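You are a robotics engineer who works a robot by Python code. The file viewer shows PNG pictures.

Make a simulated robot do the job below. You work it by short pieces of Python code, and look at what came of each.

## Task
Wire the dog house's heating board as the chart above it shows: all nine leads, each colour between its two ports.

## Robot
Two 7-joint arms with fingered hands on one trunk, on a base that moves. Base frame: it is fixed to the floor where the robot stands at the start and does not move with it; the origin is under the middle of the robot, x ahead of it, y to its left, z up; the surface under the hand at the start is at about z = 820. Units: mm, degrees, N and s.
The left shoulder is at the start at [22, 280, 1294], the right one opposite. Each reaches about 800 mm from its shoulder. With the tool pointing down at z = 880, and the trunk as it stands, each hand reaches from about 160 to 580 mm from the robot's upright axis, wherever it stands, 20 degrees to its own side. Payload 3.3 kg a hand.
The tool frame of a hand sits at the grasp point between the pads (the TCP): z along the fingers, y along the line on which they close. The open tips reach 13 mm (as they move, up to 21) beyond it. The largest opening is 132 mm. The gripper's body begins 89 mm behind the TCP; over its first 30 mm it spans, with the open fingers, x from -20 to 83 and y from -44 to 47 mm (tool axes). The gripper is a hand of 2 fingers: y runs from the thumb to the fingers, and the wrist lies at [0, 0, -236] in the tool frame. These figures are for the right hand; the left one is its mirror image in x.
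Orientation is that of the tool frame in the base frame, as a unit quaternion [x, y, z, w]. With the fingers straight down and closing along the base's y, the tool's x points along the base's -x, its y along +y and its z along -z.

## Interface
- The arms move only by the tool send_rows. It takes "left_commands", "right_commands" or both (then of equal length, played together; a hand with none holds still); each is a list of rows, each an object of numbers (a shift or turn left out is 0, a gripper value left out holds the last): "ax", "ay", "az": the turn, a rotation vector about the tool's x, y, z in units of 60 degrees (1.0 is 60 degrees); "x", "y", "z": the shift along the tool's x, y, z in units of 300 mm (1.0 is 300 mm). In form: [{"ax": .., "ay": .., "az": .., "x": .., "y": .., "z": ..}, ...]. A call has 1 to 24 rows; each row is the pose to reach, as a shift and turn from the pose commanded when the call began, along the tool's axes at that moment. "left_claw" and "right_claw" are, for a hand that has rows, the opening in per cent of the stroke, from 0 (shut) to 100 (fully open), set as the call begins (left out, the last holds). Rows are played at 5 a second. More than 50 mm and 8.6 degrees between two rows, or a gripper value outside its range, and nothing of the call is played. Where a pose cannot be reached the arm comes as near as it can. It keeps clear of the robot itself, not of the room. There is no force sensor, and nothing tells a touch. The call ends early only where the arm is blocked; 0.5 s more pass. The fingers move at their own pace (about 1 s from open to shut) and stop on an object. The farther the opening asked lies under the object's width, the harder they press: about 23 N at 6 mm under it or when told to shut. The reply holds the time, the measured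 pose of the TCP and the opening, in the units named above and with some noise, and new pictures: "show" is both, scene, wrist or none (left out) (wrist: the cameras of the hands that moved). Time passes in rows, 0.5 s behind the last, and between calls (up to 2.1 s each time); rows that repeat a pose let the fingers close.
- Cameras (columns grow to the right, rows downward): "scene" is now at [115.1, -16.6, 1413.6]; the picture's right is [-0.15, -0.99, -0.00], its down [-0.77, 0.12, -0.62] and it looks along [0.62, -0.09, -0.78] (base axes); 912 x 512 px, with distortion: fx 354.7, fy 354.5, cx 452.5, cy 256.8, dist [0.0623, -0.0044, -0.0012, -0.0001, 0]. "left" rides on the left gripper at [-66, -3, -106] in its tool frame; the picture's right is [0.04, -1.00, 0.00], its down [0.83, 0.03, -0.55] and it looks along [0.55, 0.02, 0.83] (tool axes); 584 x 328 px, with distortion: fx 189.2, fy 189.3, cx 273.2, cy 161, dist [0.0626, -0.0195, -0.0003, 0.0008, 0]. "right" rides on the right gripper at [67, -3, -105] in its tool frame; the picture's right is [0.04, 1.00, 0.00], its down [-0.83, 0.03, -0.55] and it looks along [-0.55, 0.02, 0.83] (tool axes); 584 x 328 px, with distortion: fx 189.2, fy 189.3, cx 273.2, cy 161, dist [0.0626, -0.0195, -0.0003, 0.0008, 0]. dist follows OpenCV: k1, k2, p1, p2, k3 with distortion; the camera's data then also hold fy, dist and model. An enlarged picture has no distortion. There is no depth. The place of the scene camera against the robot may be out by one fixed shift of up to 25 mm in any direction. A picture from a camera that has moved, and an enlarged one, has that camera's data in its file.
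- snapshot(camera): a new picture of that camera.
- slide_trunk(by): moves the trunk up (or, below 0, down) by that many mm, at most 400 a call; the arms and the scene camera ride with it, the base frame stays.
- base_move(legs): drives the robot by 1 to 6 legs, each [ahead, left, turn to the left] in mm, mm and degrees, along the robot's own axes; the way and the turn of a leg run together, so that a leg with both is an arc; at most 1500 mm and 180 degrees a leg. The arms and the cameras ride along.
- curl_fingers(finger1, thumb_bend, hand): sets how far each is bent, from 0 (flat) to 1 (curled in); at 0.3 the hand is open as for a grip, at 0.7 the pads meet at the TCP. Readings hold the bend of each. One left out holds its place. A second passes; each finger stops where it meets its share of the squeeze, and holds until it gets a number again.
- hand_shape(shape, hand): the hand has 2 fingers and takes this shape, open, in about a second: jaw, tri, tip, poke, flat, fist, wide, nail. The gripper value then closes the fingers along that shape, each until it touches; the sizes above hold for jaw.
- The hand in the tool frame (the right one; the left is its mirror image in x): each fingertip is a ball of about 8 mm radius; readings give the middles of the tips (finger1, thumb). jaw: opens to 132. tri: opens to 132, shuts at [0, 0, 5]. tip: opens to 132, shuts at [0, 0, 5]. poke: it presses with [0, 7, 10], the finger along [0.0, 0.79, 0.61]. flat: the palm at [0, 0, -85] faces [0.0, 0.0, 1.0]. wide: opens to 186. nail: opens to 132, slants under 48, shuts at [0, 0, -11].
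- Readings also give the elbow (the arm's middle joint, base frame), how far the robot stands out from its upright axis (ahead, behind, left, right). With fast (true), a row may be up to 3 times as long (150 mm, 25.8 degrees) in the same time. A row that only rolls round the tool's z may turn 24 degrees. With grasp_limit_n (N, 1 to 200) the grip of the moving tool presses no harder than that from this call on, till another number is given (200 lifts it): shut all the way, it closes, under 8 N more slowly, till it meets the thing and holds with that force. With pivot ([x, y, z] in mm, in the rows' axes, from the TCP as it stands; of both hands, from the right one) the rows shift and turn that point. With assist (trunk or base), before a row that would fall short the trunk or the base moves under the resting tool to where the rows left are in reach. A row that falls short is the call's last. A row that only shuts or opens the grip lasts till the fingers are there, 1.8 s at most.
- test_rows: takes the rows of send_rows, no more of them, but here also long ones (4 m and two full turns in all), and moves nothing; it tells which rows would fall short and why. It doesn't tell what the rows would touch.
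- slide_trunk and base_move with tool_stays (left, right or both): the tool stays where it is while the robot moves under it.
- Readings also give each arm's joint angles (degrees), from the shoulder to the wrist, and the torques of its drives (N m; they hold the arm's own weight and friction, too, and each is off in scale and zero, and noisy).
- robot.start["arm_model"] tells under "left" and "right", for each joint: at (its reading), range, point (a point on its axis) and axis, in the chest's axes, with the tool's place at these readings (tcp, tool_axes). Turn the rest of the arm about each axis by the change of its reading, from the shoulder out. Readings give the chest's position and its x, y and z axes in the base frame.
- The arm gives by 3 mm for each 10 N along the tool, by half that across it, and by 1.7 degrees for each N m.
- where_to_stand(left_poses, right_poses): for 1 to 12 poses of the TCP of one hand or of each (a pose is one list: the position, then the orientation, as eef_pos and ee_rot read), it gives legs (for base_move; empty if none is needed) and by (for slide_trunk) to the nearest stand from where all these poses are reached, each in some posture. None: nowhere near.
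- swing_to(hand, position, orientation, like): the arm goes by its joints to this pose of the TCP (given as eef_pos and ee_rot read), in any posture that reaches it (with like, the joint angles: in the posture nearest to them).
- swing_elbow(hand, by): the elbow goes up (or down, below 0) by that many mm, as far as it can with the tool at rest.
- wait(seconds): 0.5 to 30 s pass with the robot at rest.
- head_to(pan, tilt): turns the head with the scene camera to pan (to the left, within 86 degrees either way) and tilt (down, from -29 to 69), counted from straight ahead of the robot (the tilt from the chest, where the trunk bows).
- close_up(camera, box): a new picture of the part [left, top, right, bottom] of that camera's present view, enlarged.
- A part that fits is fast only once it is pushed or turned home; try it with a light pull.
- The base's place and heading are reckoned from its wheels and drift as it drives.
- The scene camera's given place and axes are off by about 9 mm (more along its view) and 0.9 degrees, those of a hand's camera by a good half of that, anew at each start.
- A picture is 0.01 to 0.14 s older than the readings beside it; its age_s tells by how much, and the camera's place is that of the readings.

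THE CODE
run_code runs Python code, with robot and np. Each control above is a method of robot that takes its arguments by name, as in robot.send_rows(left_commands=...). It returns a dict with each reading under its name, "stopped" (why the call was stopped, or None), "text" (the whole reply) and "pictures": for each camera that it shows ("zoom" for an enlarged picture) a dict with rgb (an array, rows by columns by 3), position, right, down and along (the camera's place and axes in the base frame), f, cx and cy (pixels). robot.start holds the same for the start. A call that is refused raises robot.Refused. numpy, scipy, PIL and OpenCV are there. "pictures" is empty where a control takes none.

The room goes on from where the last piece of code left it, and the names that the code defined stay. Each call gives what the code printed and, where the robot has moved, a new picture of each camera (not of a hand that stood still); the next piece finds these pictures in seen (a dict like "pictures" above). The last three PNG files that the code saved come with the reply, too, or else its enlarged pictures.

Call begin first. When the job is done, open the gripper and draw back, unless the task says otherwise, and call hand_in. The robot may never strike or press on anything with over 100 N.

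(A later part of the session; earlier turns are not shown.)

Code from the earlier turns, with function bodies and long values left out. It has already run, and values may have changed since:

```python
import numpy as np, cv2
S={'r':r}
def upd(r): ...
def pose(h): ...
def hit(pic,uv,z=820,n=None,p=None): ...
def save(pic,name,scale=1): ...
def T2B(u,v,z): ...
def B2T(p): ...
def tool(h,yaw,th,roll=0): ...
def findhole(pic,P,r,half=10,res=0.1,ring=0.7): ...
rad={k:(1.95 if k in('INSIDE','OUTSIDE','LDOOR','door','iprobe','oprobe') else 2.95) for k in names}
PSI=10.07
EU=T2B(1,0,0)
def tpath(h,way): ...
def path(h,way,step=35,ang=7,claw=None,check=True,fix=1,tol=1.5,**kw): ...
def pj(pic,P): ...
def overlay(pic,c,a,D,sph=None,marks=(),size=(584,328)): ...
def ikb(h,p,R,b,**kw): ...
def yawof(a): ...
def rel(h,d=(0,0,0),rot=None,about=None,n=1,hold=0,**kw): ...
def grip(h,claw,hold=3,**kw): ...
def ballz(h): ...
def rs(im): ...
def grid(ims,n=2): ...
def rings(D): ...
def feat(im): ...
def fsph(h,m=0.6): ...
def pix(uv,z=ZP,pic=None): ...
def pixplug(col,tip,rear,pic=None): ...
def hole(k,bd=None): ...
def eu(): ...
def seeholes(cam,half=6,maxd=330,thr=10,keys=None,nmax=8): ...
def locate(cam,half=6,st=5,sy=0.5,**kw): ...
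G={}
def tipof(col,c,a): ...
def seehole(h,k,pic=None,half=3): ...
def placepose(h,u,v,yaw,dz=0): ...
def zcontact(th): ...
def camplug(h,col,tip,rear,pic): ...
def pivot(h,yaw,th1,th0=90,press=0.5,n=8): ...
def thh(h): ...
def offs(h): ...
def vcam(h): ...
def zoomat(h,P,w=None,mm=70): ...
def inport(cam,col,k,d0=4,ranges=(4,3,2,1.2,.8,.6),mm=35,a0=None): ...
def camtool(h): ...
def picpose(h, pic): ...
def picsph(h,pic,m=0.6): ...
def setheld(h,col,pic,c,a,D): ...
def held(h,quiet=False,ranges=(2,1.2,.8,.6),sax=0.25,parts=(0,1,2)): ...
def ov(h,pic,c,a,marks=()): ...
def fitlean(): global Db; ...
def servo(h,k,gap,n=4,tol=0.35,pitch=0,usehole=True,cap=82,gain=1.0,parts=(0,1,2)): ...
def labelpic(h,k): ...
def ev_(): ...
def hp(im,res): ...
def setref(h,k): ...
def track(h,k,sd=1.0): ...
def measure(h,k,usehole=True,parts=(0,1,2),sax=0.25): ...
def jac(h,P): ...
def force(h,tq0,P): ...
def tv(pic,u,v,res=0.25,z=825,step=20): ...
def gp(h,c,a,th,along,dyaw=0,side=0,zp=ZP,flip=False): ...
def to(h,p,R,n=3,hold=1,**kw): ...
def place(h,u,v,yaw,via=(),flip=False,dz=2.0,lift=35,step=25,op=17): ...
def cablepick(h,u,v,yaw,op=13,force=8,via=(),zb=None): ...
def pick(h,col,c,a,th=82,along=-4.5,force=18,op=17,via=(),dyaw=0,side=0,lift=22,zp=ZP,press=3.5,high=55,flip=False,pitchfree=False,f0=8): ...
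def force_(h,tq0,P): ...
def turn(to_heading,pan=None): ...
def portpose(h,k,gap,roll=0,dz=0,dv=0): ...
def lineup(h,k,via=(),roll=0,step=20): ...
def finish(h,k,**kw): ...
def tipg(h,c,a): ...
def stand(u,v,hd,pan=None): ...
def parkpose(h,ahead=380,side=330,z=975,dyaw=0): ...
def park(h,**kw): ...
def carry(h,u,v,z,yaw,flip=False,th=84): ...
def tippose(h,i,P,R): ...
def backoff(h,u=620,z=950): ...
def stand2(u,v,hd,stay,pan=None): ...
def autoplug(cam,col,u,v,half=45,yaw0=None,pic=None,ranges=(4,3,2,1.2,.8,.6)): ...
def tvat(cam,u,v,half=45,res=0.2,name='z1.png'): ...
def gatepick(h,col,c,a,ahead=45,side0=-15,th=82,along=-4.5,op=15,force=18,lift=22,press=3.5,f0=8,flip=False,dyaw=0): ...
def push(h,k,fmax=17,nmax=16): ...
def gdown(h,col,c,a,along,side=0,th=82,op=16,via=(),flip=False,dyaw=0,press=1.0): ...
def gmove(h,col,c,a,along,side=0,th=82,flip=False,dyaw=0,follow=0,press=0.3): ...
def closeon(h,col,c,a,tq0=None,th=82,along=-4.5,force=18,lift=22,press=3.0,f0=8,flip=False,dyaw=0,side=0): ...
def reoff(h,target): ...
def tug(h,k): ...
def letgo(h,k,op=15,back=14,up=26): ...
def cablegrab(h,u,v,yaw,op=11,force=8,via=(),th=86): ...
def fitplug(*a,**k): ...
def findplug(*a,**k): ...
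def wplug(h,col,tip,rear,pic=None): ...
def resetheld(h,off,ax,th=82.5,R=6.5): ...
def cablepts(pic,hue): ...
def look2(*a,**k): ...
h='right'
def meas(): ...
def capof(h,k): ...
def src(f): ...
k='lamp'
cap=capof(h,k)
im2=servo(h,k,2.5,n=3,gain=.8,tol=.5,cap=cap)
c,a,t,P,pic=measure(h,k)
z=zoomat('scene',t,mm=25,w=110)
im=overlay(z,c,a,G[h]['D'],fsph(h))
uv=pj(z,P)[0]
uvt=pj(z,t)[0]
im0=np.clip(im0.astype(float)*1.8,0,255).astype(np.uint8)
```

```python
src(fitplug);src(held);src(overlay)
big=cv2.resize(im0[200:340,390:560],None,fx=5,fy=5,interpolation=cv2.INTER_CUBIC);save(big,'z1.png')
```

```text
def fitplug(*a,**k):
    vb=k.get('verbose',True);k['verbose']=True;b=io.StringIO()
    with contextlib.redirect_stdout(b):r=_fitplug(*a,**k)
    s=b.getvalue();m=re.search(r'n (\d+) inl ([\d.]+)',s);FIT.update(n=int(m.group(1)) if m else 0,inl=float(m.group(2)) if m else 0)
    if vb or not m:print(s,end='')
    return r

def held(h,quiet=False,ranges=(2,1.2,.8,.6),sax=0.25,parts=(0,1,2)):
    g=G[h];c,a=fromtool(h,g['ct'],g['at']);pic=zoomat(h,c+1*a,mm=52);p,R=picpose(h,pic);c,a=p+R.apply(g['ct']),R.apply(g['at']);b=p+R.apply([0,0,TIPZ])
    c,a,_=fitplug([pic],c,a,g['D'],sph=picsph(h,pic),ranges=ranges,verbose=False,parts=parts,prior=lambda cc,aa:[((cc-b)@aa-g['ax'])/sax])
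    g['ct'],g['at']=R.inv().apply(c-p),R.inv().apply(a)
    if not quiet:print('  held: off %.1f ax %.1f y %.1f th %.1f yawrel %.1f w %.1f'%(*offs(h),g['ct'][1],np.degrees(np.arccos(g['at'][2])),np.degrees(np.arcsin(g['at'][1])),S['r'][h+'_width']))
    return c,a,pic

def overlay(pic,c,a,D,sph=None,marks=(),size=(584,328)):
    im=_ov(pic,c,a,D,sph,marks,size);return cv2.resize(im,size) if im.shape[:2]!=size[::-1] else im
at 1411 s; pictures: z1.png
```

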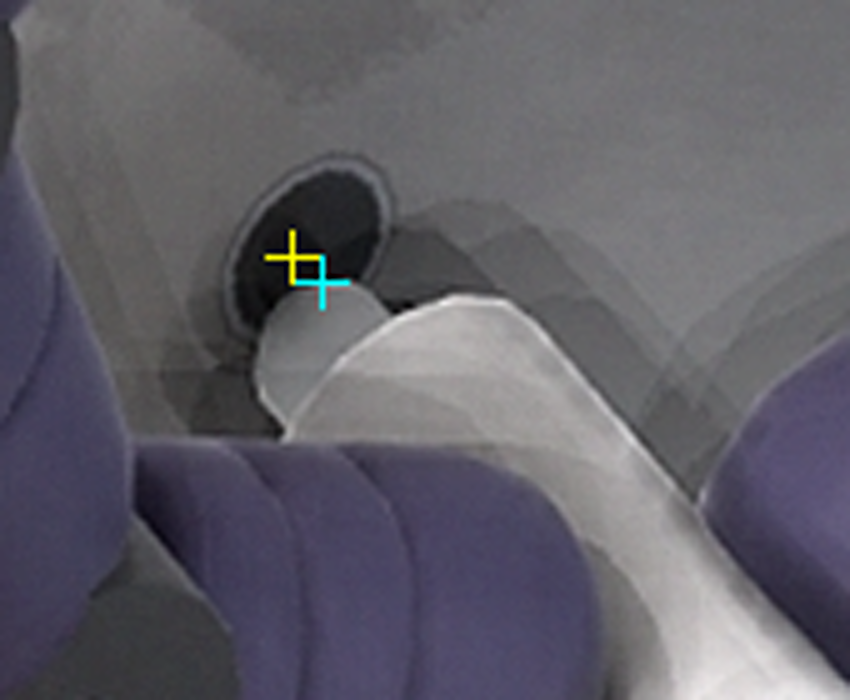

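```python
def shiftpic(z,duv):
    z=dict(z);z['cx']=z['cx']+duv[0];z['cy']=z['cy']+duv[1];return z
print(z.keys())
c,a,pic=held(h);P=hole(k)
zs=shiftpic(z,np.array([452,250.4])-pj(z,P)[0]);print(pj(zs,P))
D=G[h]['D'];sph=picsph(h,pic)
c2,a2,D2=fitplug([pic,zs],c+[0,0,-1.5],a,D,sph=sph,ranges=(3,2,1.2,.8,.6),free='R r1 r2',verbose=True)
t2=tipg(h,c2,a2);print('P-t',B2T(P-t2),'old',B2T(P-tipg(h,c,a)),D2)
save(grid([overlay(pic,c2,a2,D2,sph),overlay(zs,c2,a2,D2,sph)]),'z1.png')
```

```text
dict_keys(['position', 'right', 'down', 'along', 'f', 'cx', 'cy', 'age_s', 'rgb', 'keys'])
  held: off 4.9 ax 4.2 y -0.1 th 90.0 yawrel -0.7 w 6.4
[[452.  250.4]]
fit c [ 742.2  -629.73  979.  ] yaw -0.3 pitch 4.8 {'R': 6.57, 'r1': 4.19, 'r2': 3.14} n 243 inl 0.84
P-t [ 0.11 -0.11  1.92] old [ 2.54 -0.04 -0.2 ] {'R': np.float64(6.574694070403164), 'L': 28.0, 'rp': 2.7, 'Lp': 8.9, 'Lr': 10.0, 'r1': np.float64(4.191983278779988), 'r2': np.float64(3.1415171551751033), 'ch': 0.6, 'tp': 1.6, 'tr': 1.1, 'mode': 2}
at 1411 s; pictures: z1.png
```

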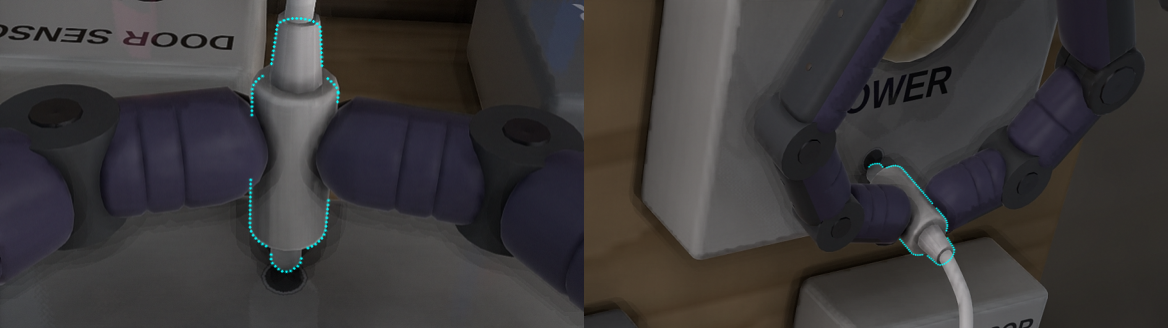

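```python
setheld(h,'white',pic,c2,a2,D2);print(offs(h))
c,a,t,P,pic=measure(h,k)
rel(h,-2*eu()+[0,0,2.0],n=1,hold=1)
c,a,t,P,pic=measure(h,k)
z=zoomat('scene',t,mm=25,w=110);im0=np.clip(z['rgb'].astype(float)*1.8,0,255).astype(np.uint8)
save(cv2.resize(im0[200:340,390:560],None,fx=4,fy=4,interpolation=cv2.INTER_CUBIC),'z2.png');save(ov(h,pic,c,a,marks=[P,t]),'z1.png')
```

```text
(np.float64(6.844825455223203), np.float64(6.54184261210637))
  gap 0.5 dv -0.11 dz 1.58 | yaw -0.5 pitch 5.0 | trk 0.95 [-0. -0.  0.] | off 6.6 ax 6.1 th 89.5 hand 84.3 w 6.4 | tq [15.03, -4.98, 2.92, -3.05, 0.25, -0.13]
  gap 1.5 dv 0.06 dz -1.03 | yaw -0.5 pitch 5.2 | trk 0.95 [ 0.8 -0.2 -0.5] | off 6.5 ax 6.0 th 89.6 hand 84.3 w 6.4 | tq [14.65, -5.02, 2.9, -3.13, 0.05, -0.11]
at 1411 s; pictures: scene, z2.png, z1.png
```

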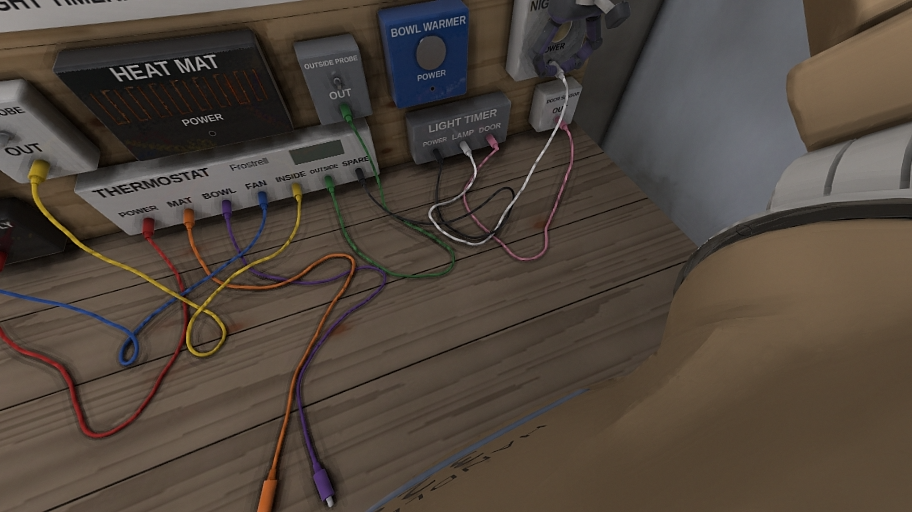

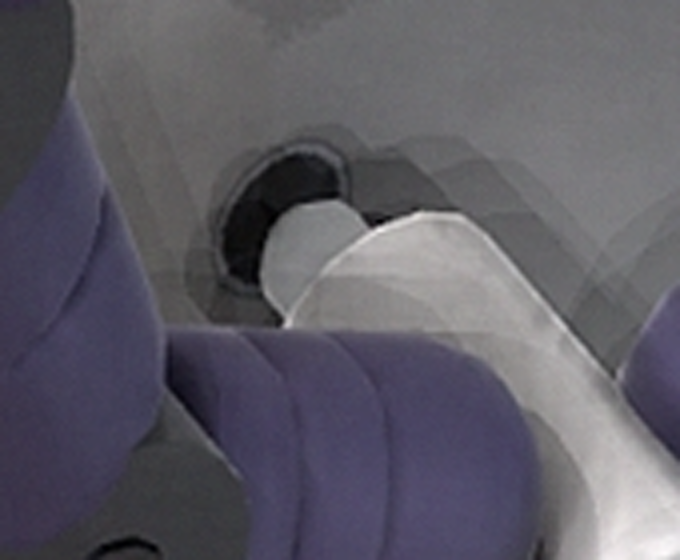

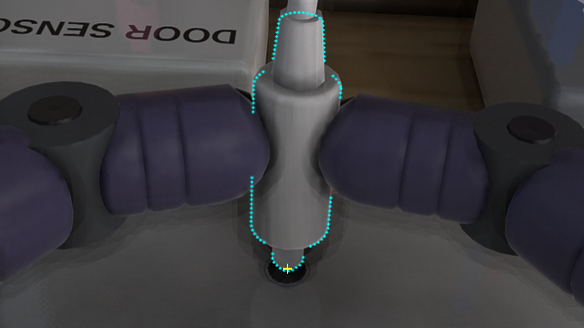

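```python
finish(h,'lamp')
```

```text
gap 1.5 dv 0.06 dz -1.04 | yaw -0.5 pitch 5.0 | trk 0.96 [ 0.1 -0.  -0. ] | off 6.5 ax 6.1 th 89.4 hand 84.3 w 6.4 | tq [14.65, -5.02, 2.9, -3.13, 0.05, -0.11]
  gap -0.5 dv 0.03 dz -0.86 | yaw 1.0 pitch 6.9 | trk 0.93 [0.4 0.3 0.2] | off 6.4 ax 6.0 th 91.2 hand 84.3 w 6.3 | tq [15.08, -4.79, 2.88, -3.29, 0.21, -0.24]
      F [ 0.68 -0.44  0.2 ]
  gap -1.8 dv 0.07 dz -0.86 | yaw 0.7 pitch 7.6 | trk 0.93 [-0.2 -1.  -0.8] | off 6.0 ax 5.6 th 92.0 hand 84.3 w 6.2 | tq [15.59, -5.24, 2.98, -4.01, 1.04, -0.34]
      F [ 3.82 -0.44 -0.61]
  gap -1.9 dv 0.04 dz -2.60 | yaw 0.9 pitch 11.3 | trk 0.92 [0.3 0.7 0.5] | off 7.5 ax 5.1 th 95.8 hand 84.4 w 6.1 | tq [15.81, -5.71, 2.93, -4.57, 1.07, -0.46]
      F [ 3.97 -0.87  0.57]
  gap -3.0 dv 0.03 dz -2.30 | yaw 0.3 pitch 6.4 | trk 0.91 [-0.1 -0.4 -0.1] | off 8.0 ax 5.6 th 91.0 hand 84.6 w 6.1 | tq [16.94, -6.27, 3.17, -5.54, 1.82, -0.49]
      F [ 6.32 -0.74  1.62]
  gap -3.1 dv -0.01 dz -2.19 | yaw 0.9 pitch 3.4 | trk 0.90 [ 0.3  0.4 -0.1] | off 7.9 ax 5.9 th 87.9 hand 84.6 w 5.7 | tq [17.61, -6.01, 3.07, -5.32, 1.42, -0.62]
      F [ 4.66 -1.4   3.61]
  gap -4.4 dv 0.03 dz -1.81 | yaw 0.7 pitch -0.1 | trk 0.90 [-0.4  0.1 -0.2] | off 8.1 ax 6.0 th 84.5 hand 84.6 w 5.7 | tq [17.71, -6.19, 3.12, -6.1, 2.63, -0.93]
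      F [ 9.83 -1.81  1.16]
  gap -5.7 dv -0.00 dz -1.60 | yaw -0.3 pitch 2.6 | trk 0.90 [ 0.1 -0.3 -0. ] | off 9.1 ax 5.8 th 87.2 hand 84.7 w 5.6 | tq [17.53, -6.61, 3.69, -6.24, 3.27, -0.7]
      F [12.16 -0.6  -0.18]
  gap -6.8 dv 0.00 dz -1.10 | yaw 0.4 pitch 2.0 | trk 0.90 [-0.7  0.2  0.1] | off 10.2 ax 5.7 th 86.6 hand 84.7 w 5.6 | tq [18.93, -6.87, 3.88, -7.34, 4.0, -1.17]
      F [15.12 -1.79  1.73]
  gap -11.1 dv -2.39 dz 3.84 | yaw 4.0 pitch 1.5 | trk 0.90 [0.2 0.9 0.8] | off 14.5 ax 5.8 th 86.2 hand 84.7 w 5.7 | tq [19.47, -5.87, 3.58, -7.57, 3.66, -1.44]
      F [13.95 -2.99  3.54]
  gap -11.7 dv -2.21 dz 8.99 | yaw 3.2 pitch -5.7 | trk 0.88 [-1.2 -0.4 -0.3] | off 15.9 ax 6.2 th 78.9 hand 84.7 w 5.6 | tq [19.83, -6.52, 3.38, -7.82, 3.95, -0.95]
      F [13.96 -1.95  4.07]
  gap -11.7 dv -2.65 dz 8.86 | yaw 3.7 pitch -5.1 | trk 0.89 [ 0.8  0.8 -0.4] | off 15.9 ax 6.4 th 79.3 hand 84.3 w 5.4 | tq [15.66, -4.91, 1.98, -3.71, -0.46, 0.32]
tug F -3.2 moved -0.0
SEATED lamp
at 1425 s; pictures: scene, right, z1.png
```

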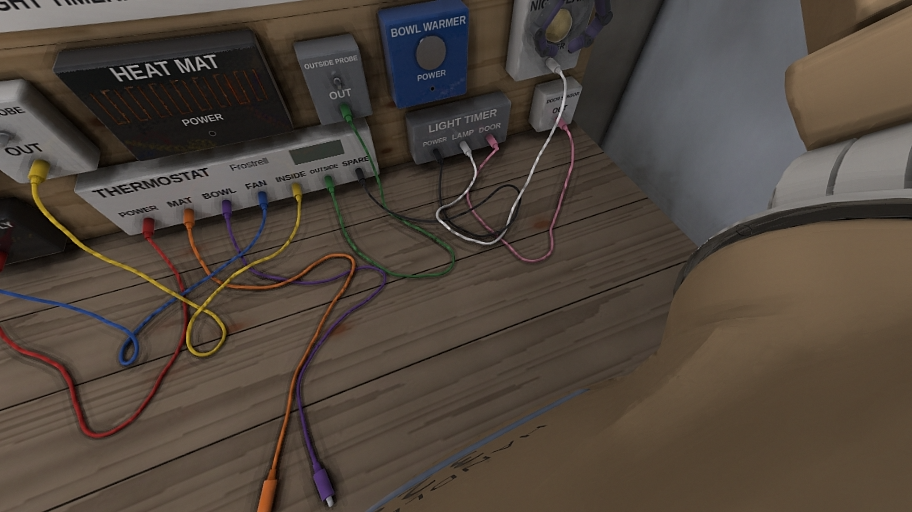

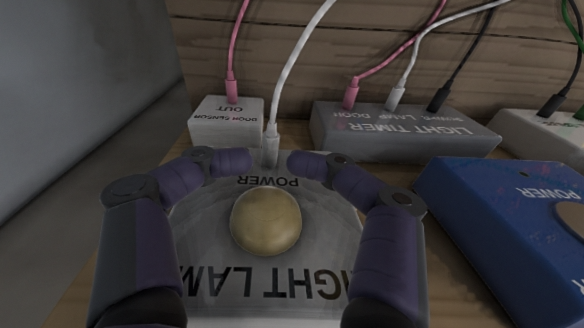

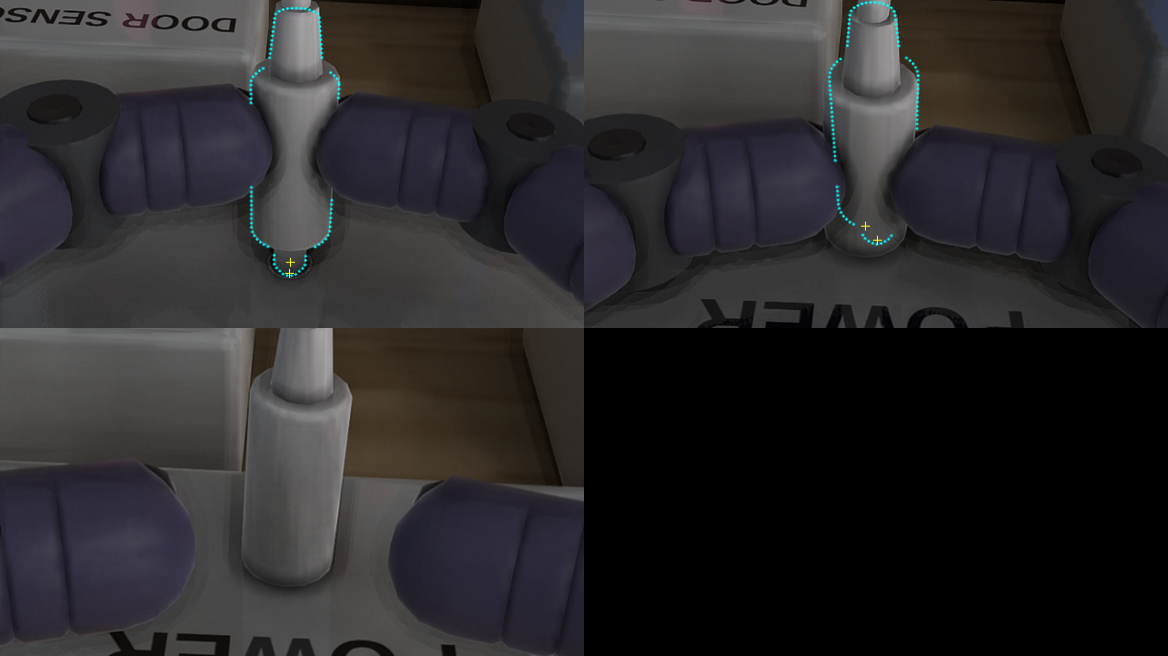

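```python
p0,R0=pose(h);path(h,[(p0-35*EU+[0,0,15],R0)],fix=0)
locate('scene',half=9)
r1=inport('scene','white','lamp',d0=0.5);r2=inport(h,'white','lamp',d0=0.5)
z=zoomat('scene',hole('lamp')-10*eu(),w=130);im0=np.clip(z['rgb'].astype(float)*1.6,0,255).astype(np.uint8)
save(grid([r1[3],r2[3]]),'z1.png');save(im0,'z2.png')
```

```text
board [ 1.6   1.25 -0.96] yaw 0.10 {'heat': 0.06, 'warmer': 0.1}
white lamp body-face gap -1.1 yaw -0.5 pitch 0.7
white lamp body-face gap -0.1 yaw -1.4 pitch -2.2
at 1425 s; pictures: scene, right, z1.png, z2.png
```

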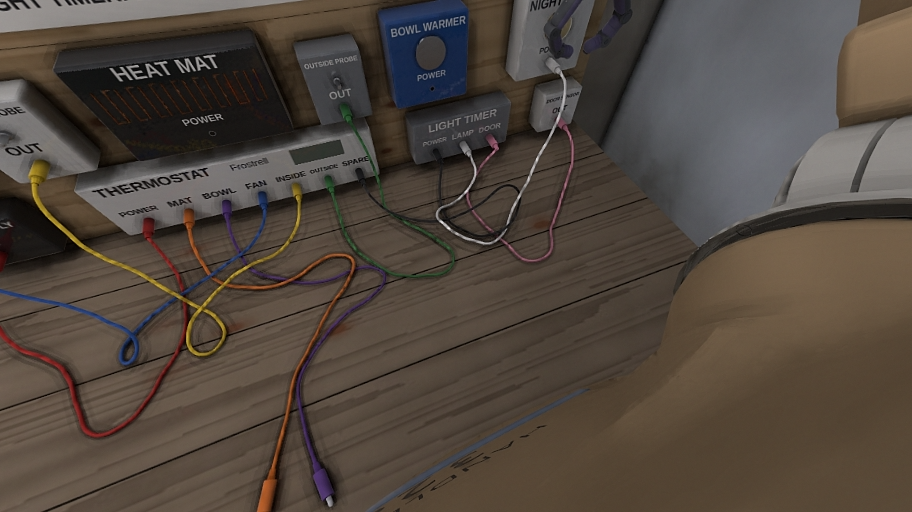

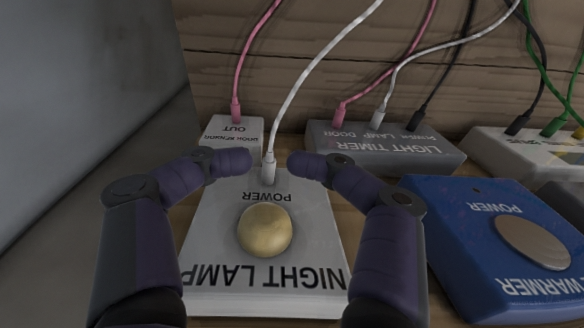

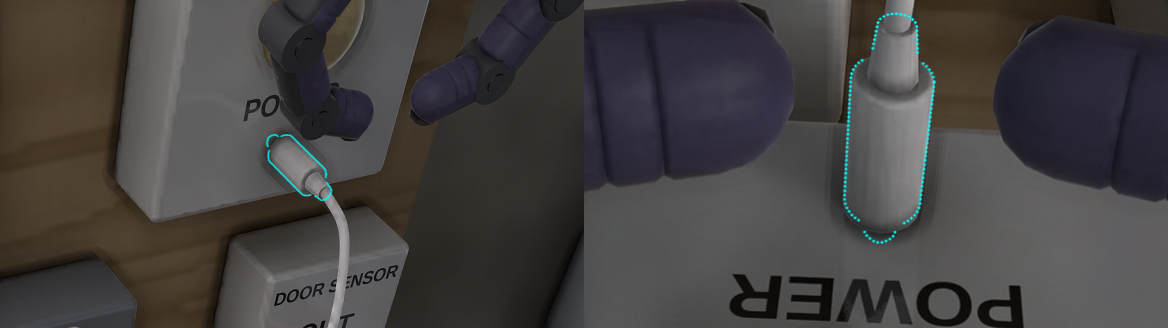

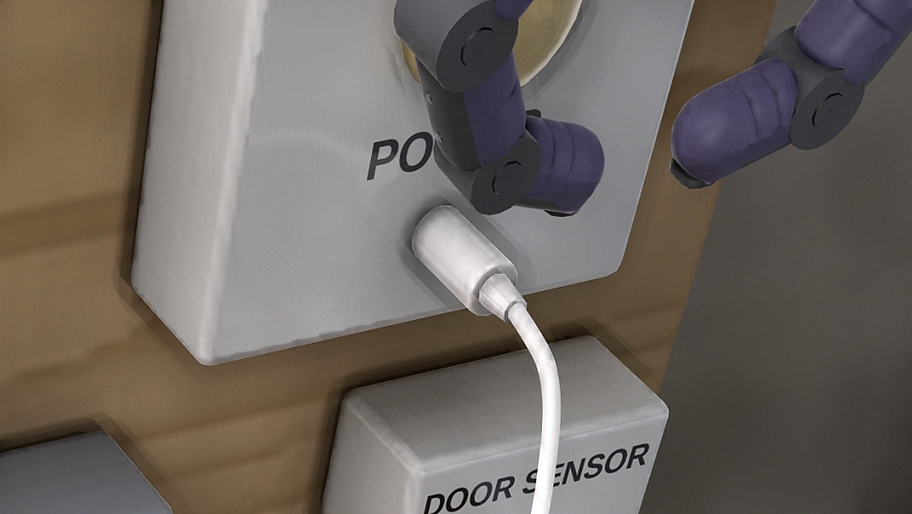

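```python
k='lamp';G[h]['col']='white';resetheld(h,1.0,5.0,th=83,R=6.55);G[h]['D'].update(r1=4.0,r2=3.05)
track(h,k) if False else None
p,R=portpose(h,k,-G[h]['D']['Lp']-0.5,0);print(B2T(p),B2T(pose(h)[0]),tpath(h,[(p+[0,0,22]-8*eu(),R),(p,R)])[0])
path(h,[(p+[0,0,22]-6*eu(),R),(p+[0,0,9],R)],step=12,ang=5,fix=1)
print(track(h,k))
r2=inport(h,'white','lamp',d0=0.0);save(r2[3],'z1.png');print(B2T(r2[0]-hole(k)))
```

```text
[ 747.57 -630.2   973.63] [ 699.87 -629.17 1023.  ] True
(np.float32(0.9092458), array([ 0.48,  1.9 , -2.33]))
white lamp body-face gap 2.0 yaw -1.7 pitch -4.7
[-15.96   0.59   1.68]
at 1428 s; pictures: scene, right, z1.png
```

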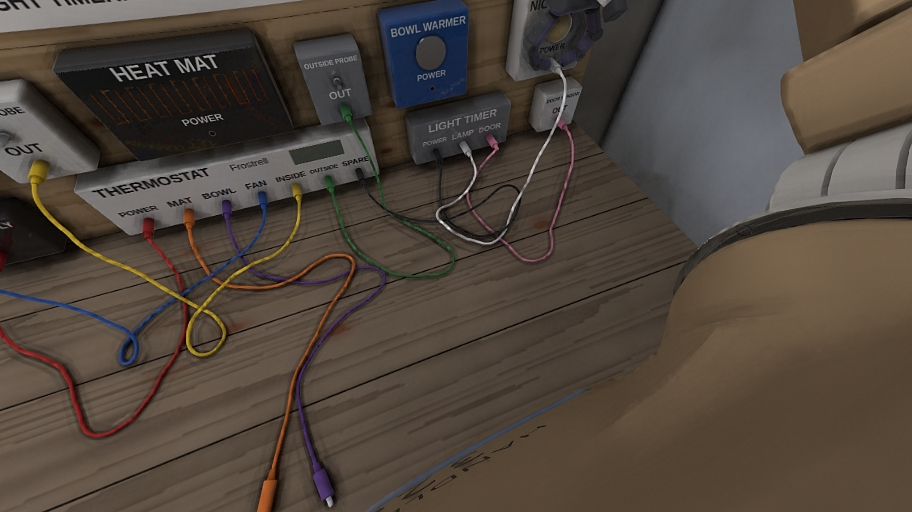

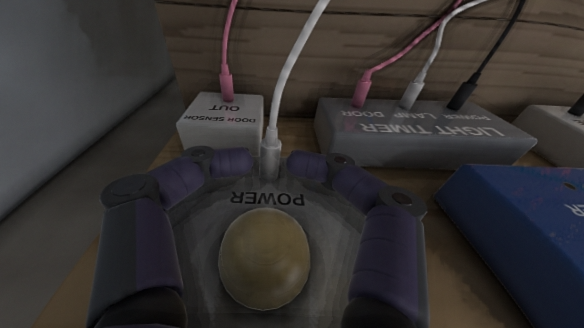

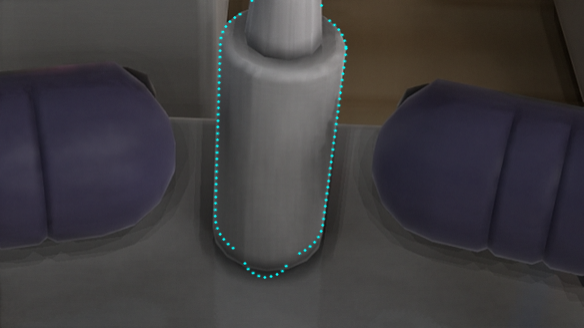

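```python
p,R=portpose(h,k,-G[h]['D']['Lp']-0.5,0);p=p-1.5*eu()+[0,0,0.5]
to(h,p,R);rel(h,hold=1);tq0=np.array(S['r'][h+'_joint torques'])
grip(h,0,hold=3,grasp_limit_n=8);grip(h,0,hold=2,grasp_limit_n=18)
def snapz():
    z=zoomat('scene',hole(k)-12*eu(),w=110);return z
Z=[snapz()];F=force_(h,tq0,hole(k));print('closed F',F,S['r'][h+'_width'],B2T(pose(h)[0]))
W=[zoomat(h,hole(k)-12*eu(),mm=45)['rgb']]
for i in range(4):
    if F[0]>16:break
    rel(h,min(2.5,max(1,(18-F[0])/3.6))*eu(),n=2,hold=1);F=force_(h,tq0,hole(k));print('F',F,B2T(pose(h)[0]))
Z.append(snapz());W.append(zoomat(h,hole(k)-12*eu(),mm=45)['rgb'])
for i in range(5):
    rel(h,-np.clip((F[0]+3.5)/3.6,0.9,4.0)*eu(),n=2,hold=1);F=force_(h,tq0,hole(k));print('F',F,B2T(pose(h)[0]))
    if F[0]<-2.5:break
Z.append(snapz());W.append(zoomat(h,hole(k)-12*eu(),mm=45)['rgb'])
rel(h,2.0*eu(),n=1,hold=0)
br=lambda im:np.clip(im.astype(float)*1.7,0,255).astype(np.uint8)
save(np.vstack([np.hstack([cv2.resize(br(z['rgb'][140:360,330:590]),(520,440),interpolation=cv2.INTER_CUBIC) for z in Z]),np.hstack([cv2.resize(br(w),(520,292)) for w in W])]),'z1.png')
```

```text
closed F [0.93 1.03 2.04] 4.9 [ 745.12 -627.15  970.5 ]
F [13.49  0.53  1.46] [ 745.94 -627.09  971.2 ]
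F [15.98  1.13  0.79] [ 746.18 -626.93  971.1 ]
F [19.64  0.75  1.09] [ 746.51 -626.78  970.9 ]
F [ 9.94 -1.    4.64] [ 746.02 -627.21  971.2 ]
F [-3.59  2.14  4.17] [ 744.39 -626.71  970.1 ]
at 1437 s; pictures: scene, right, z1.png
```

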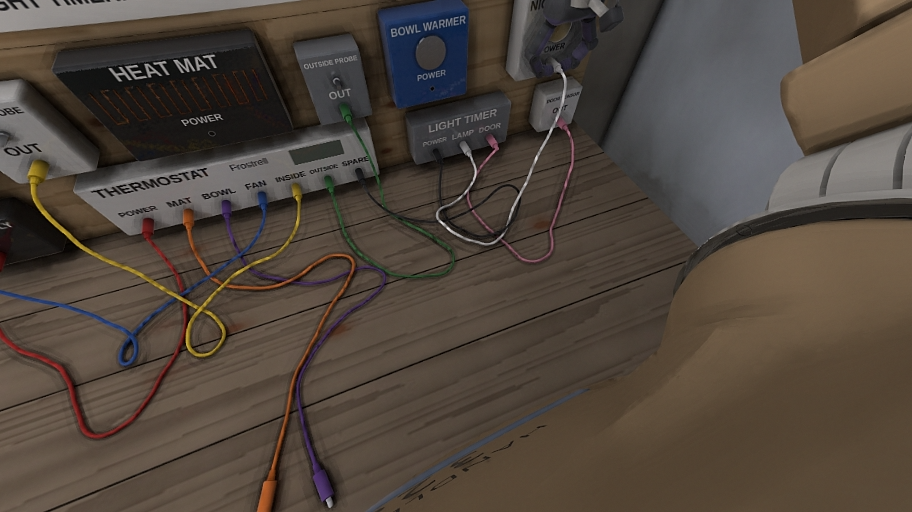

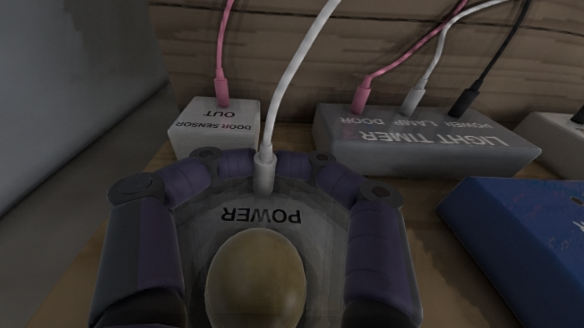

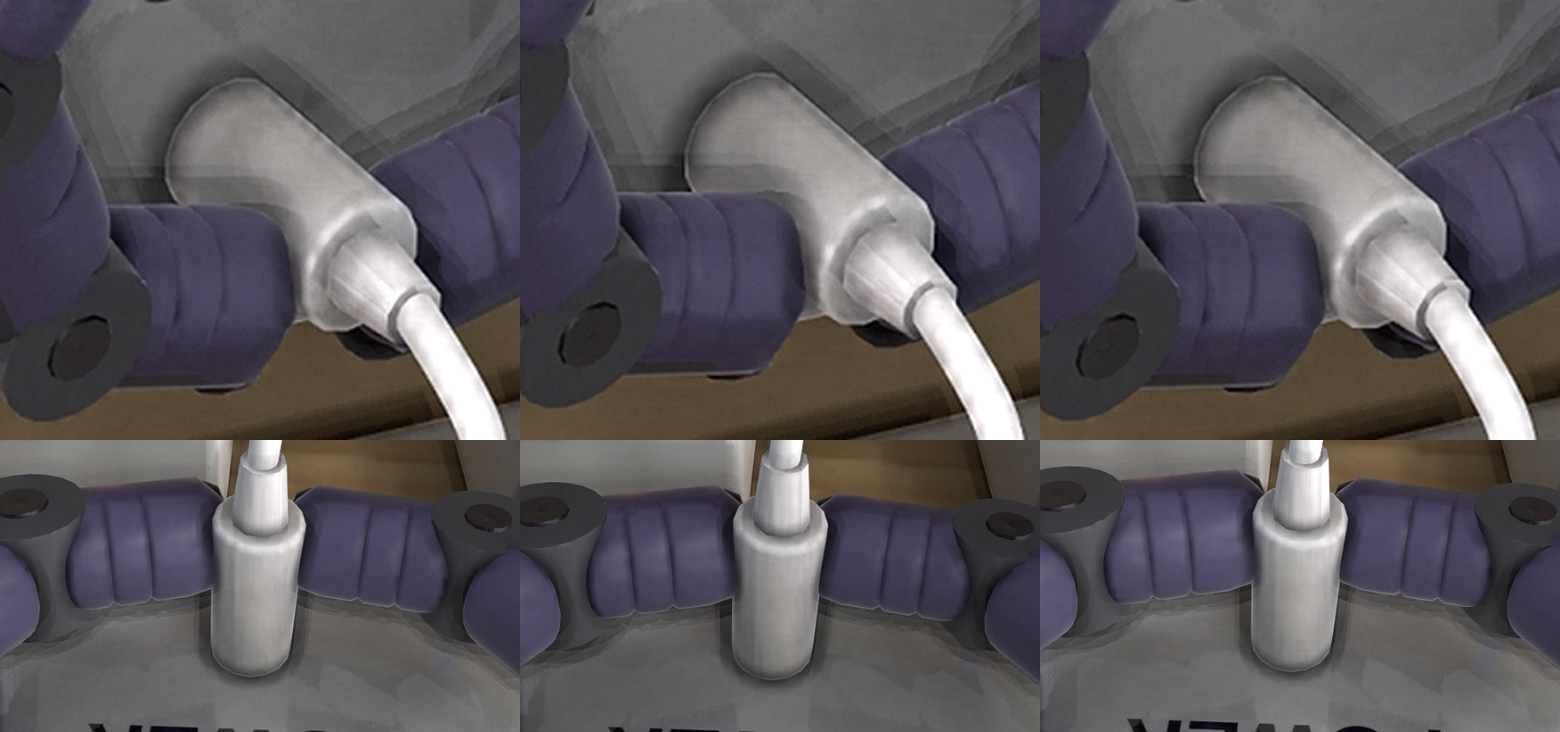

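```python
letgo(h,k,op=17,back=10,up=32)
p0,R0=pose(h);way=[(p0-45*EU+[0,0,20],R0),(T2B(620,-480,1030),tool(h,PSI+10,82))]
print(tpath(h,way));path(h,way,fix=0)
locate('scene',half=9)
r1=inport('scene','white','lamp',d0=0.5);save(r1[3],'z1.png')
```

```text
(True, 'every row is in reach\nright fingertips at the last pose, as now bent (base frame): [[685.0, -348.0, 1040.0], [698.0, -385.0, 1041.0]]')
board [ 1.49  1.15 -0.82] yaw 0.08 {'heat': 0.06, 'warmer': 0.15}
too few edges
white lamp body-face gap 0.5 yaw 0.0 pitch 0.0
at 1442 s; pictures: scene, right, z1.png
```

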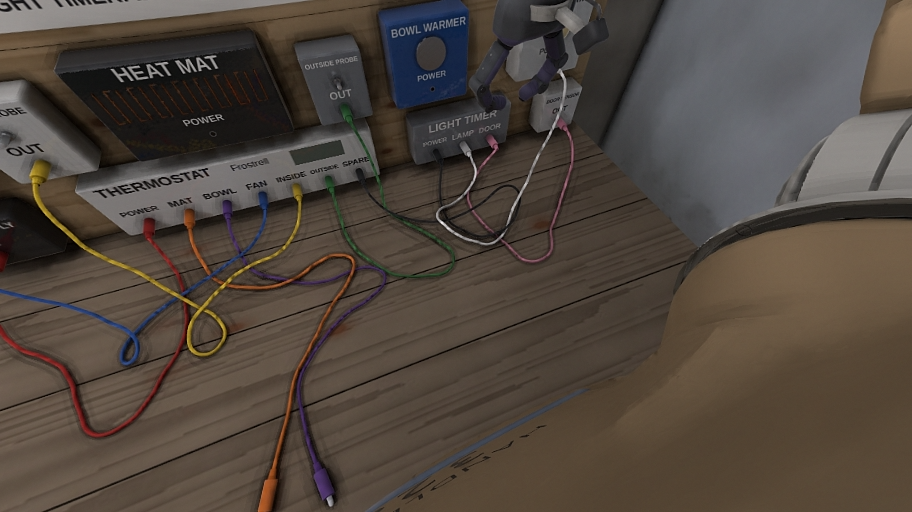

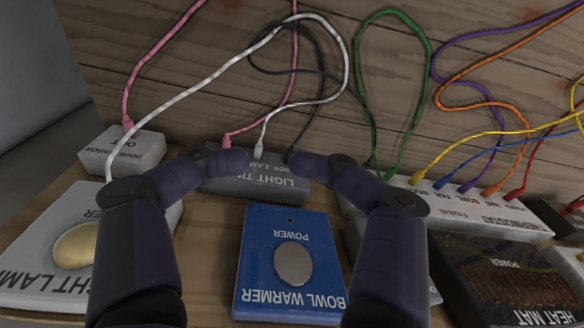

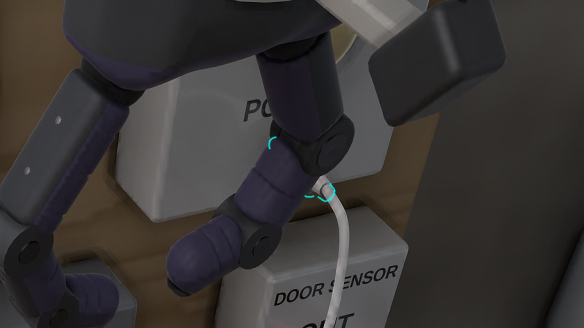

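```python
upd(robot.head_to(pan=-20,tilt=60))
co,ao,im1=findplug('orange',334,-70,165);cp,ap,im2=findplug('purple',322,-126,185)
save(grid([im1,im2]),'z1.png')
for nm,(c,a_) in dict(o=(co,ao),p=(cp,ap)).items():
    p,R=gp(h,c,a_,82,-4.5)
    for b in [(90,-80,25),(60,-80,25),(60,-100,20),(40,-100,20),(60,-60,15),(40,-60,15),(20,-80,15),(60,-120,30),(30,-120,30)]:
        o=ikb(h,p,R,b);o2=ikb(h,p+[0,0,55],R,b);print(nm,b,o[0],o[1],o[2].round(0),o[3].round(0),'|',o2[0],o2[1])
```

```text
fit c [333.33 -69.55 826.51] yaw 162.0 pitch -0.1 {} n 230 inl 1.00
fit c [ 320.21 -126.51  826.5 ] yaw -166.8 pitch -0.1 {} n 215 inl 0.97
o (90, -80, 25) 0.0 21.0 [  95.    8. -114.  123.  -60.   -6.  -26.] [ 505. -215. 1199.] | 0.0 16.0
o (60, -80, 25) 0.0 24.0 [  95.   12. -114.  119.  -60.   -3.  -33.] [ 482. -234. 1200.] | 0.0 20.0
o (60, -100, 20) 0.0 24.0 [  96.    4. -113.  108.  -60.    2.  -39.] [ 455. -250. 1201.] | 0.0 25.0
o (40, -100, 20) 0.0 24.0 [  96.    5. -114.  105.  -60.    4.  -43.] [ 437. -257. 1202.] | 0.0 25.0
o (60, -60, 15) 0.0 24.0 [  96.    6. -114.  111.  -60.    1.  -44.] [ 443. -254. 1203.] | 0.0 25.0
o (40, -60, 15) 0.0 23.0 [  96.    7. -114.  108.  -61.    3.  -48.] [ 424. -260. 1203.] | 0.0 25.0
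o (20, -80, 15) 0.0 23.0 [  96.    4. -114.   99.  -61.    7.  -52.] [ 401. -267. 1202.] | 0.0 24.0
o (60, -120, 30) 0.0 24.0 [  95.   10. -114.  116.  -60.   -2.  -29.] [ 490. -228. 1200.] | 0.0 23.0
o (30, -120, 30) 0.0 24.0 [  96.   14. -114.  112.  -60.    0.  -36.] [ 467. -244. 1201.] | 0.0 24.0
p (90, -80, 25) 0.0 12.0 [  96.   10. -117.  132.  -62.   -8.  -52.] [ 509. -226. 1202.] | 0.0 6.0
p (60, -80, 25) 0.0 16.0 [  97.   15. -117.  128.  -62.   -5.  -60.] [ 487. -250. 1205.] | 0.0 10.0
p (60, -100, 20) 164.4 0.0 [ 64. -19.  -2.   2. -61. -94. 172.] [ 390. -179. 1087.] | 180.9 0.0
p (40, -100, 20) 153.6 0.0 [ 65. -17.  -1.   2. -63. -93. 172.] [ 379. -188. 1091.] | 169.6 0.0
p (60, -60, 15) 164.3 0.0 [ 63. -16.  -0.   2. -69. -94. 172.] [ 390. -183. 1084.] | 256.7 0.0
p (40, -60, 15) 152.4 0.0 [ 65. -14.   0.   2. -71. -94. 172.] [ 377. -190. 1089.] | 245.0 0.0
p (20, -80, 15) 132.9 0.0 [ 66. -15.  -1.   2. -69. -92. 172.] [ 356. -201. 1098.] | 148.1 0.0
p (60, -120, 30) 0.0 19.0 [  96.   13. -117.  125.  -61.   -4.  -55.] [ 496. -241. 1204.] | 0.0 13.0
p (30, -120, 30) 0.0 22.0 [  97.   17. -117.  121.  -62.   -1.  -62.] [ 473. -261. 1206.] | 0.0 17.0
at 1443 s; pictures: scene, z1.png
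```

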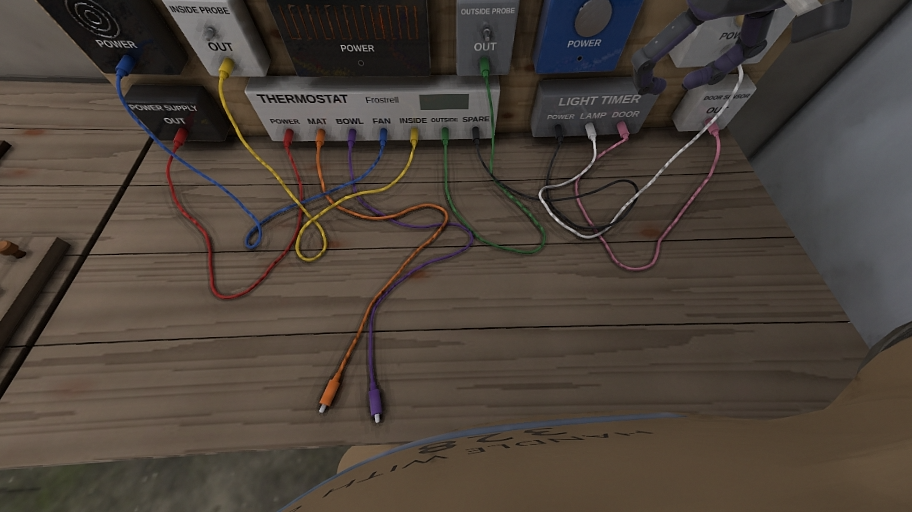

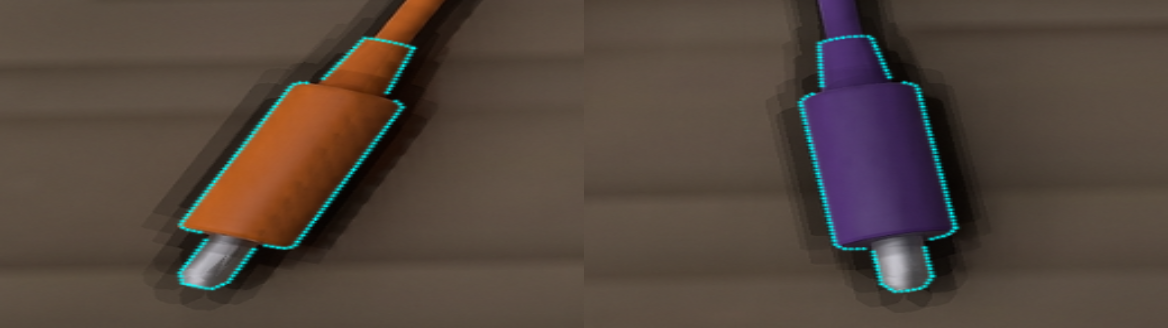

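```python
stand(100,-110,27,pan=-27)
locate('scene',half=9)
co,ao,im1=findplug('orange',333,-70,162);cp,ap,im2=findplug('purple',320,-126,193)
via=[carry(h,520,-240,980,70,th=82),carry(h,420,-140,930,130,th=82)]
p,R=gp(h,co,ao,82,-4.5)
print(tpath(h,via+[(p+[0,0,55],R),(p,R)]));save(grid([im1,im2]),'z1.png')
```

```text
base [ 101.4 -117.6   27.4] None
board [ 1.16  0.42 -0.84] yaw 0.12 {'heat': 0.04, 'warmer': 0.04}
fit c [333.02 -69.96 826.5 ] yaw 162.0 pitch -0.0 {} n 215 inl 0.99
fit c [ 319.85 -126.94  826.51] yaw -166.9 pitch -0.0 {} n 213 inl 0.97
(True, 'every row is in reach\nright fingertips at the last pose, as now bent (base frame): [[342.0, -32.0, 826.0], [347.0, 7.0, 827.0]]')
at 1446 s; pictures: scene, right, left, z1.png
```

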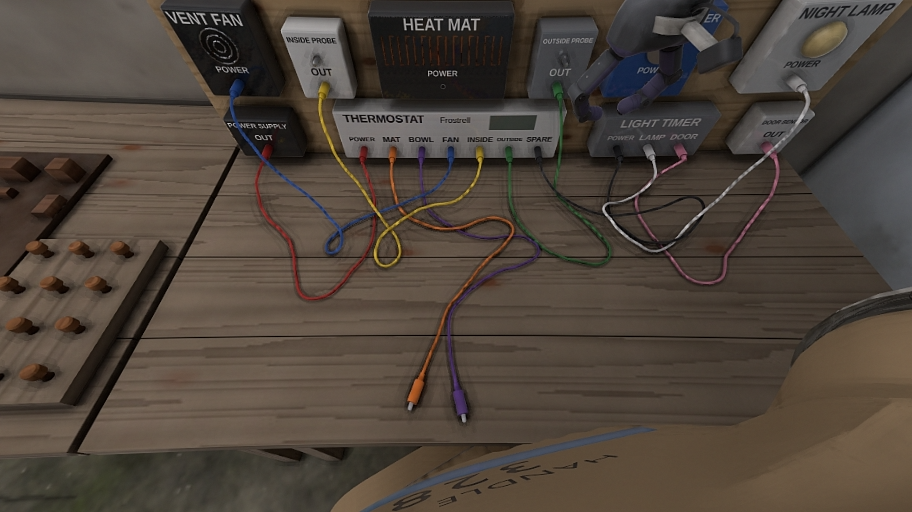

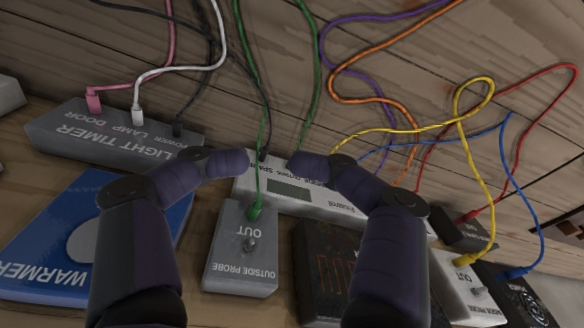

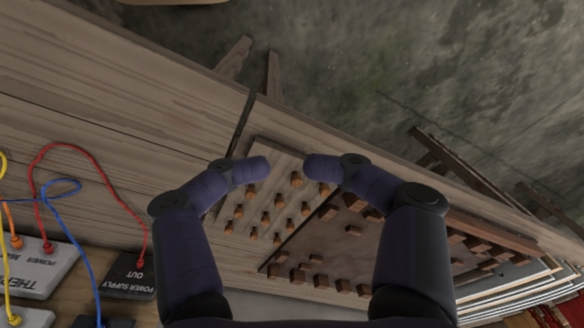

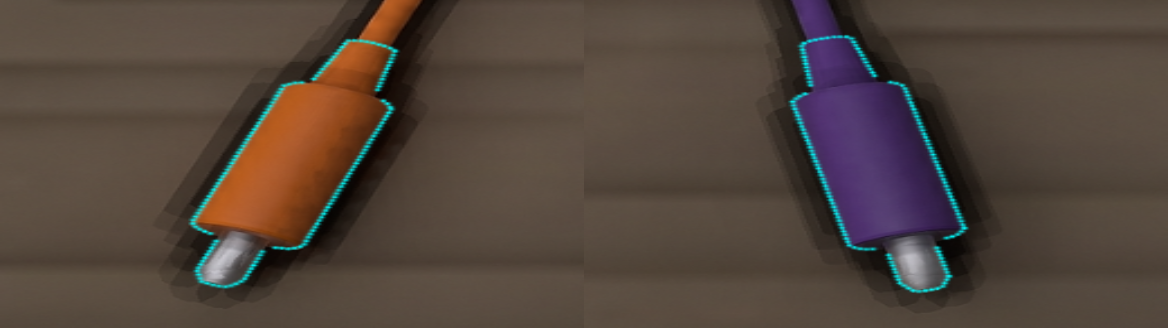

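```python
ims=pick(h,'orange',co,ao,th=79,via=via,op=17,along=-4.5,high=55,lift=22);save(grid(ims),'z1.png')
```

```text
fit c [332.91 -69.49 826.51] yaw 161.9 pitch 0.1 {} n 164 inl 0.97
down: err [-0.94 -1.73 -1.74] F [ 1.62 -0.82 -5.62]
fit c [331.66 -69.75 826.5 ] yaw 161.7 pitch 0.1 {'R': 6.45, 'r1': 4.13, 'r2': 2.87} n 106 inl 0.86
closed: off 0.1 ax 5.1 w 13.5
  held: off 2.9 ax 5.3 y 0.1 th 80.4 yawrel 0.1 w 7.6
at 1459 s; pictures: scene, right, z1.png
```

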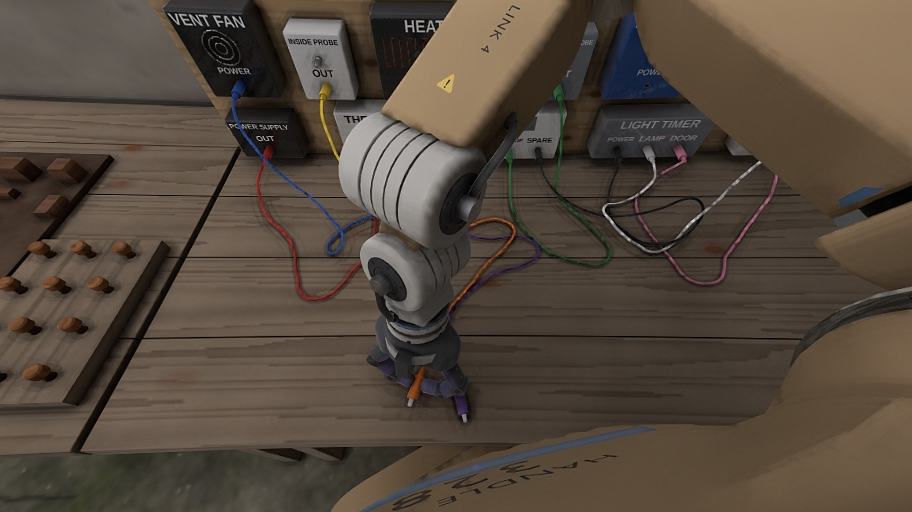

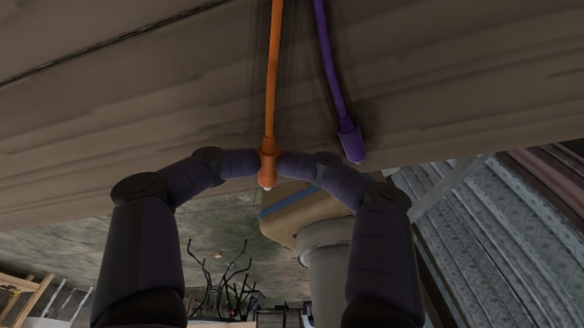

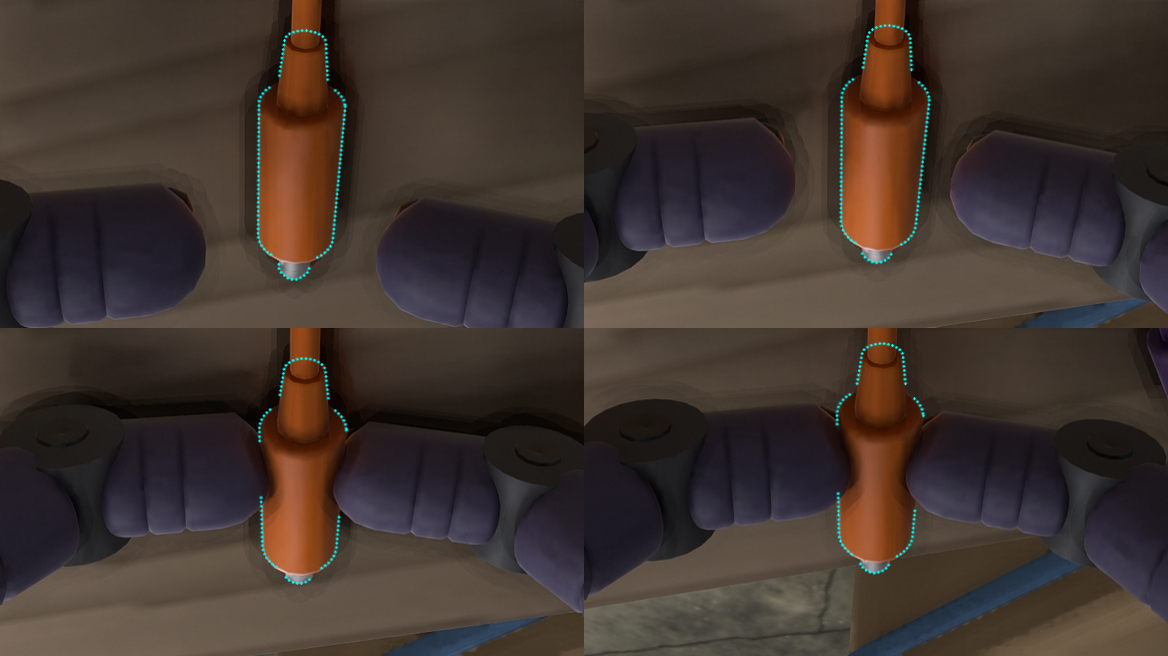

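```python
way=[carry(h,400,-90,925,140,th=81),carry(h,480,-130,975,90,th=81),carry(h,570,-170,995,35,th=81)]
print(tpath(h,way));path(h,way,step=25,ang=8,fix=0)
c,a,pic=held(h)
for roll in [0,6]:
  for b in [(138,-110,30),(135,-110,27),(125,-110,27),(138,-130,30)]:
    p,R=portpose(h,'heat',32,roll);p2,_=portpose(h,'heat',-17,roll)
    o=ikb(h,p,R,b);o2=ikb(h,p2,R,b);print(roll,b,o[0],o[1],o2[0],o2[1],o2[2].round(0))
```

```text
(True, 'every row is in reach\nright fingertips at the last pose, as now bent (base frame): [[582.0, -62.0, 1003.0], [599.0, -79.0, 1003.0]]')
  held: off 3.1 ax 5.3 y 0.3 th 81.3 yawrel 0.3 w 7.3
0 (138, -110, 30) 0.0 16.0 0.0 14.0 [ 116.   16. -130.   60.  -70.   28.   73.]
0 (135, -110, 27) 0.0 16.0 0.0 14.0 [ 114.    8. -132.   49.  -70.   34.   68.]
0 (125, -110, 27) 0.0 15.0 0.0 11.0 [ 112.    6. -136.   42.  -70.   38.   65.]
0 (138, -130, 30) 0.0 16.0 0.0 14.0 [ 115.   11. -131.   54.  -70.   31.   72.]
6 (138, -110, 30) 0.0 17.0 0.0 16.0 [ 116.   24. -124.   67.  -68.   24.   75.]
6 (135, -110, 27) 0.0 18.0 0.0 16.0 [ 114.   17. -125.   58.  -68.   27.   71.]
6 (125, -110, 27) 0.0 18.0 0.0 16.0 [ 113.   15. -126.   52.  -68.   30.   67.]
6 (138, -130, 30) 0.0 18.0 0.0 16.0 [ 115.   20. -125.   62.  -68.   25.   75.]
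at 1463 s; pictures: scene, right, 3748_zoom.png
```

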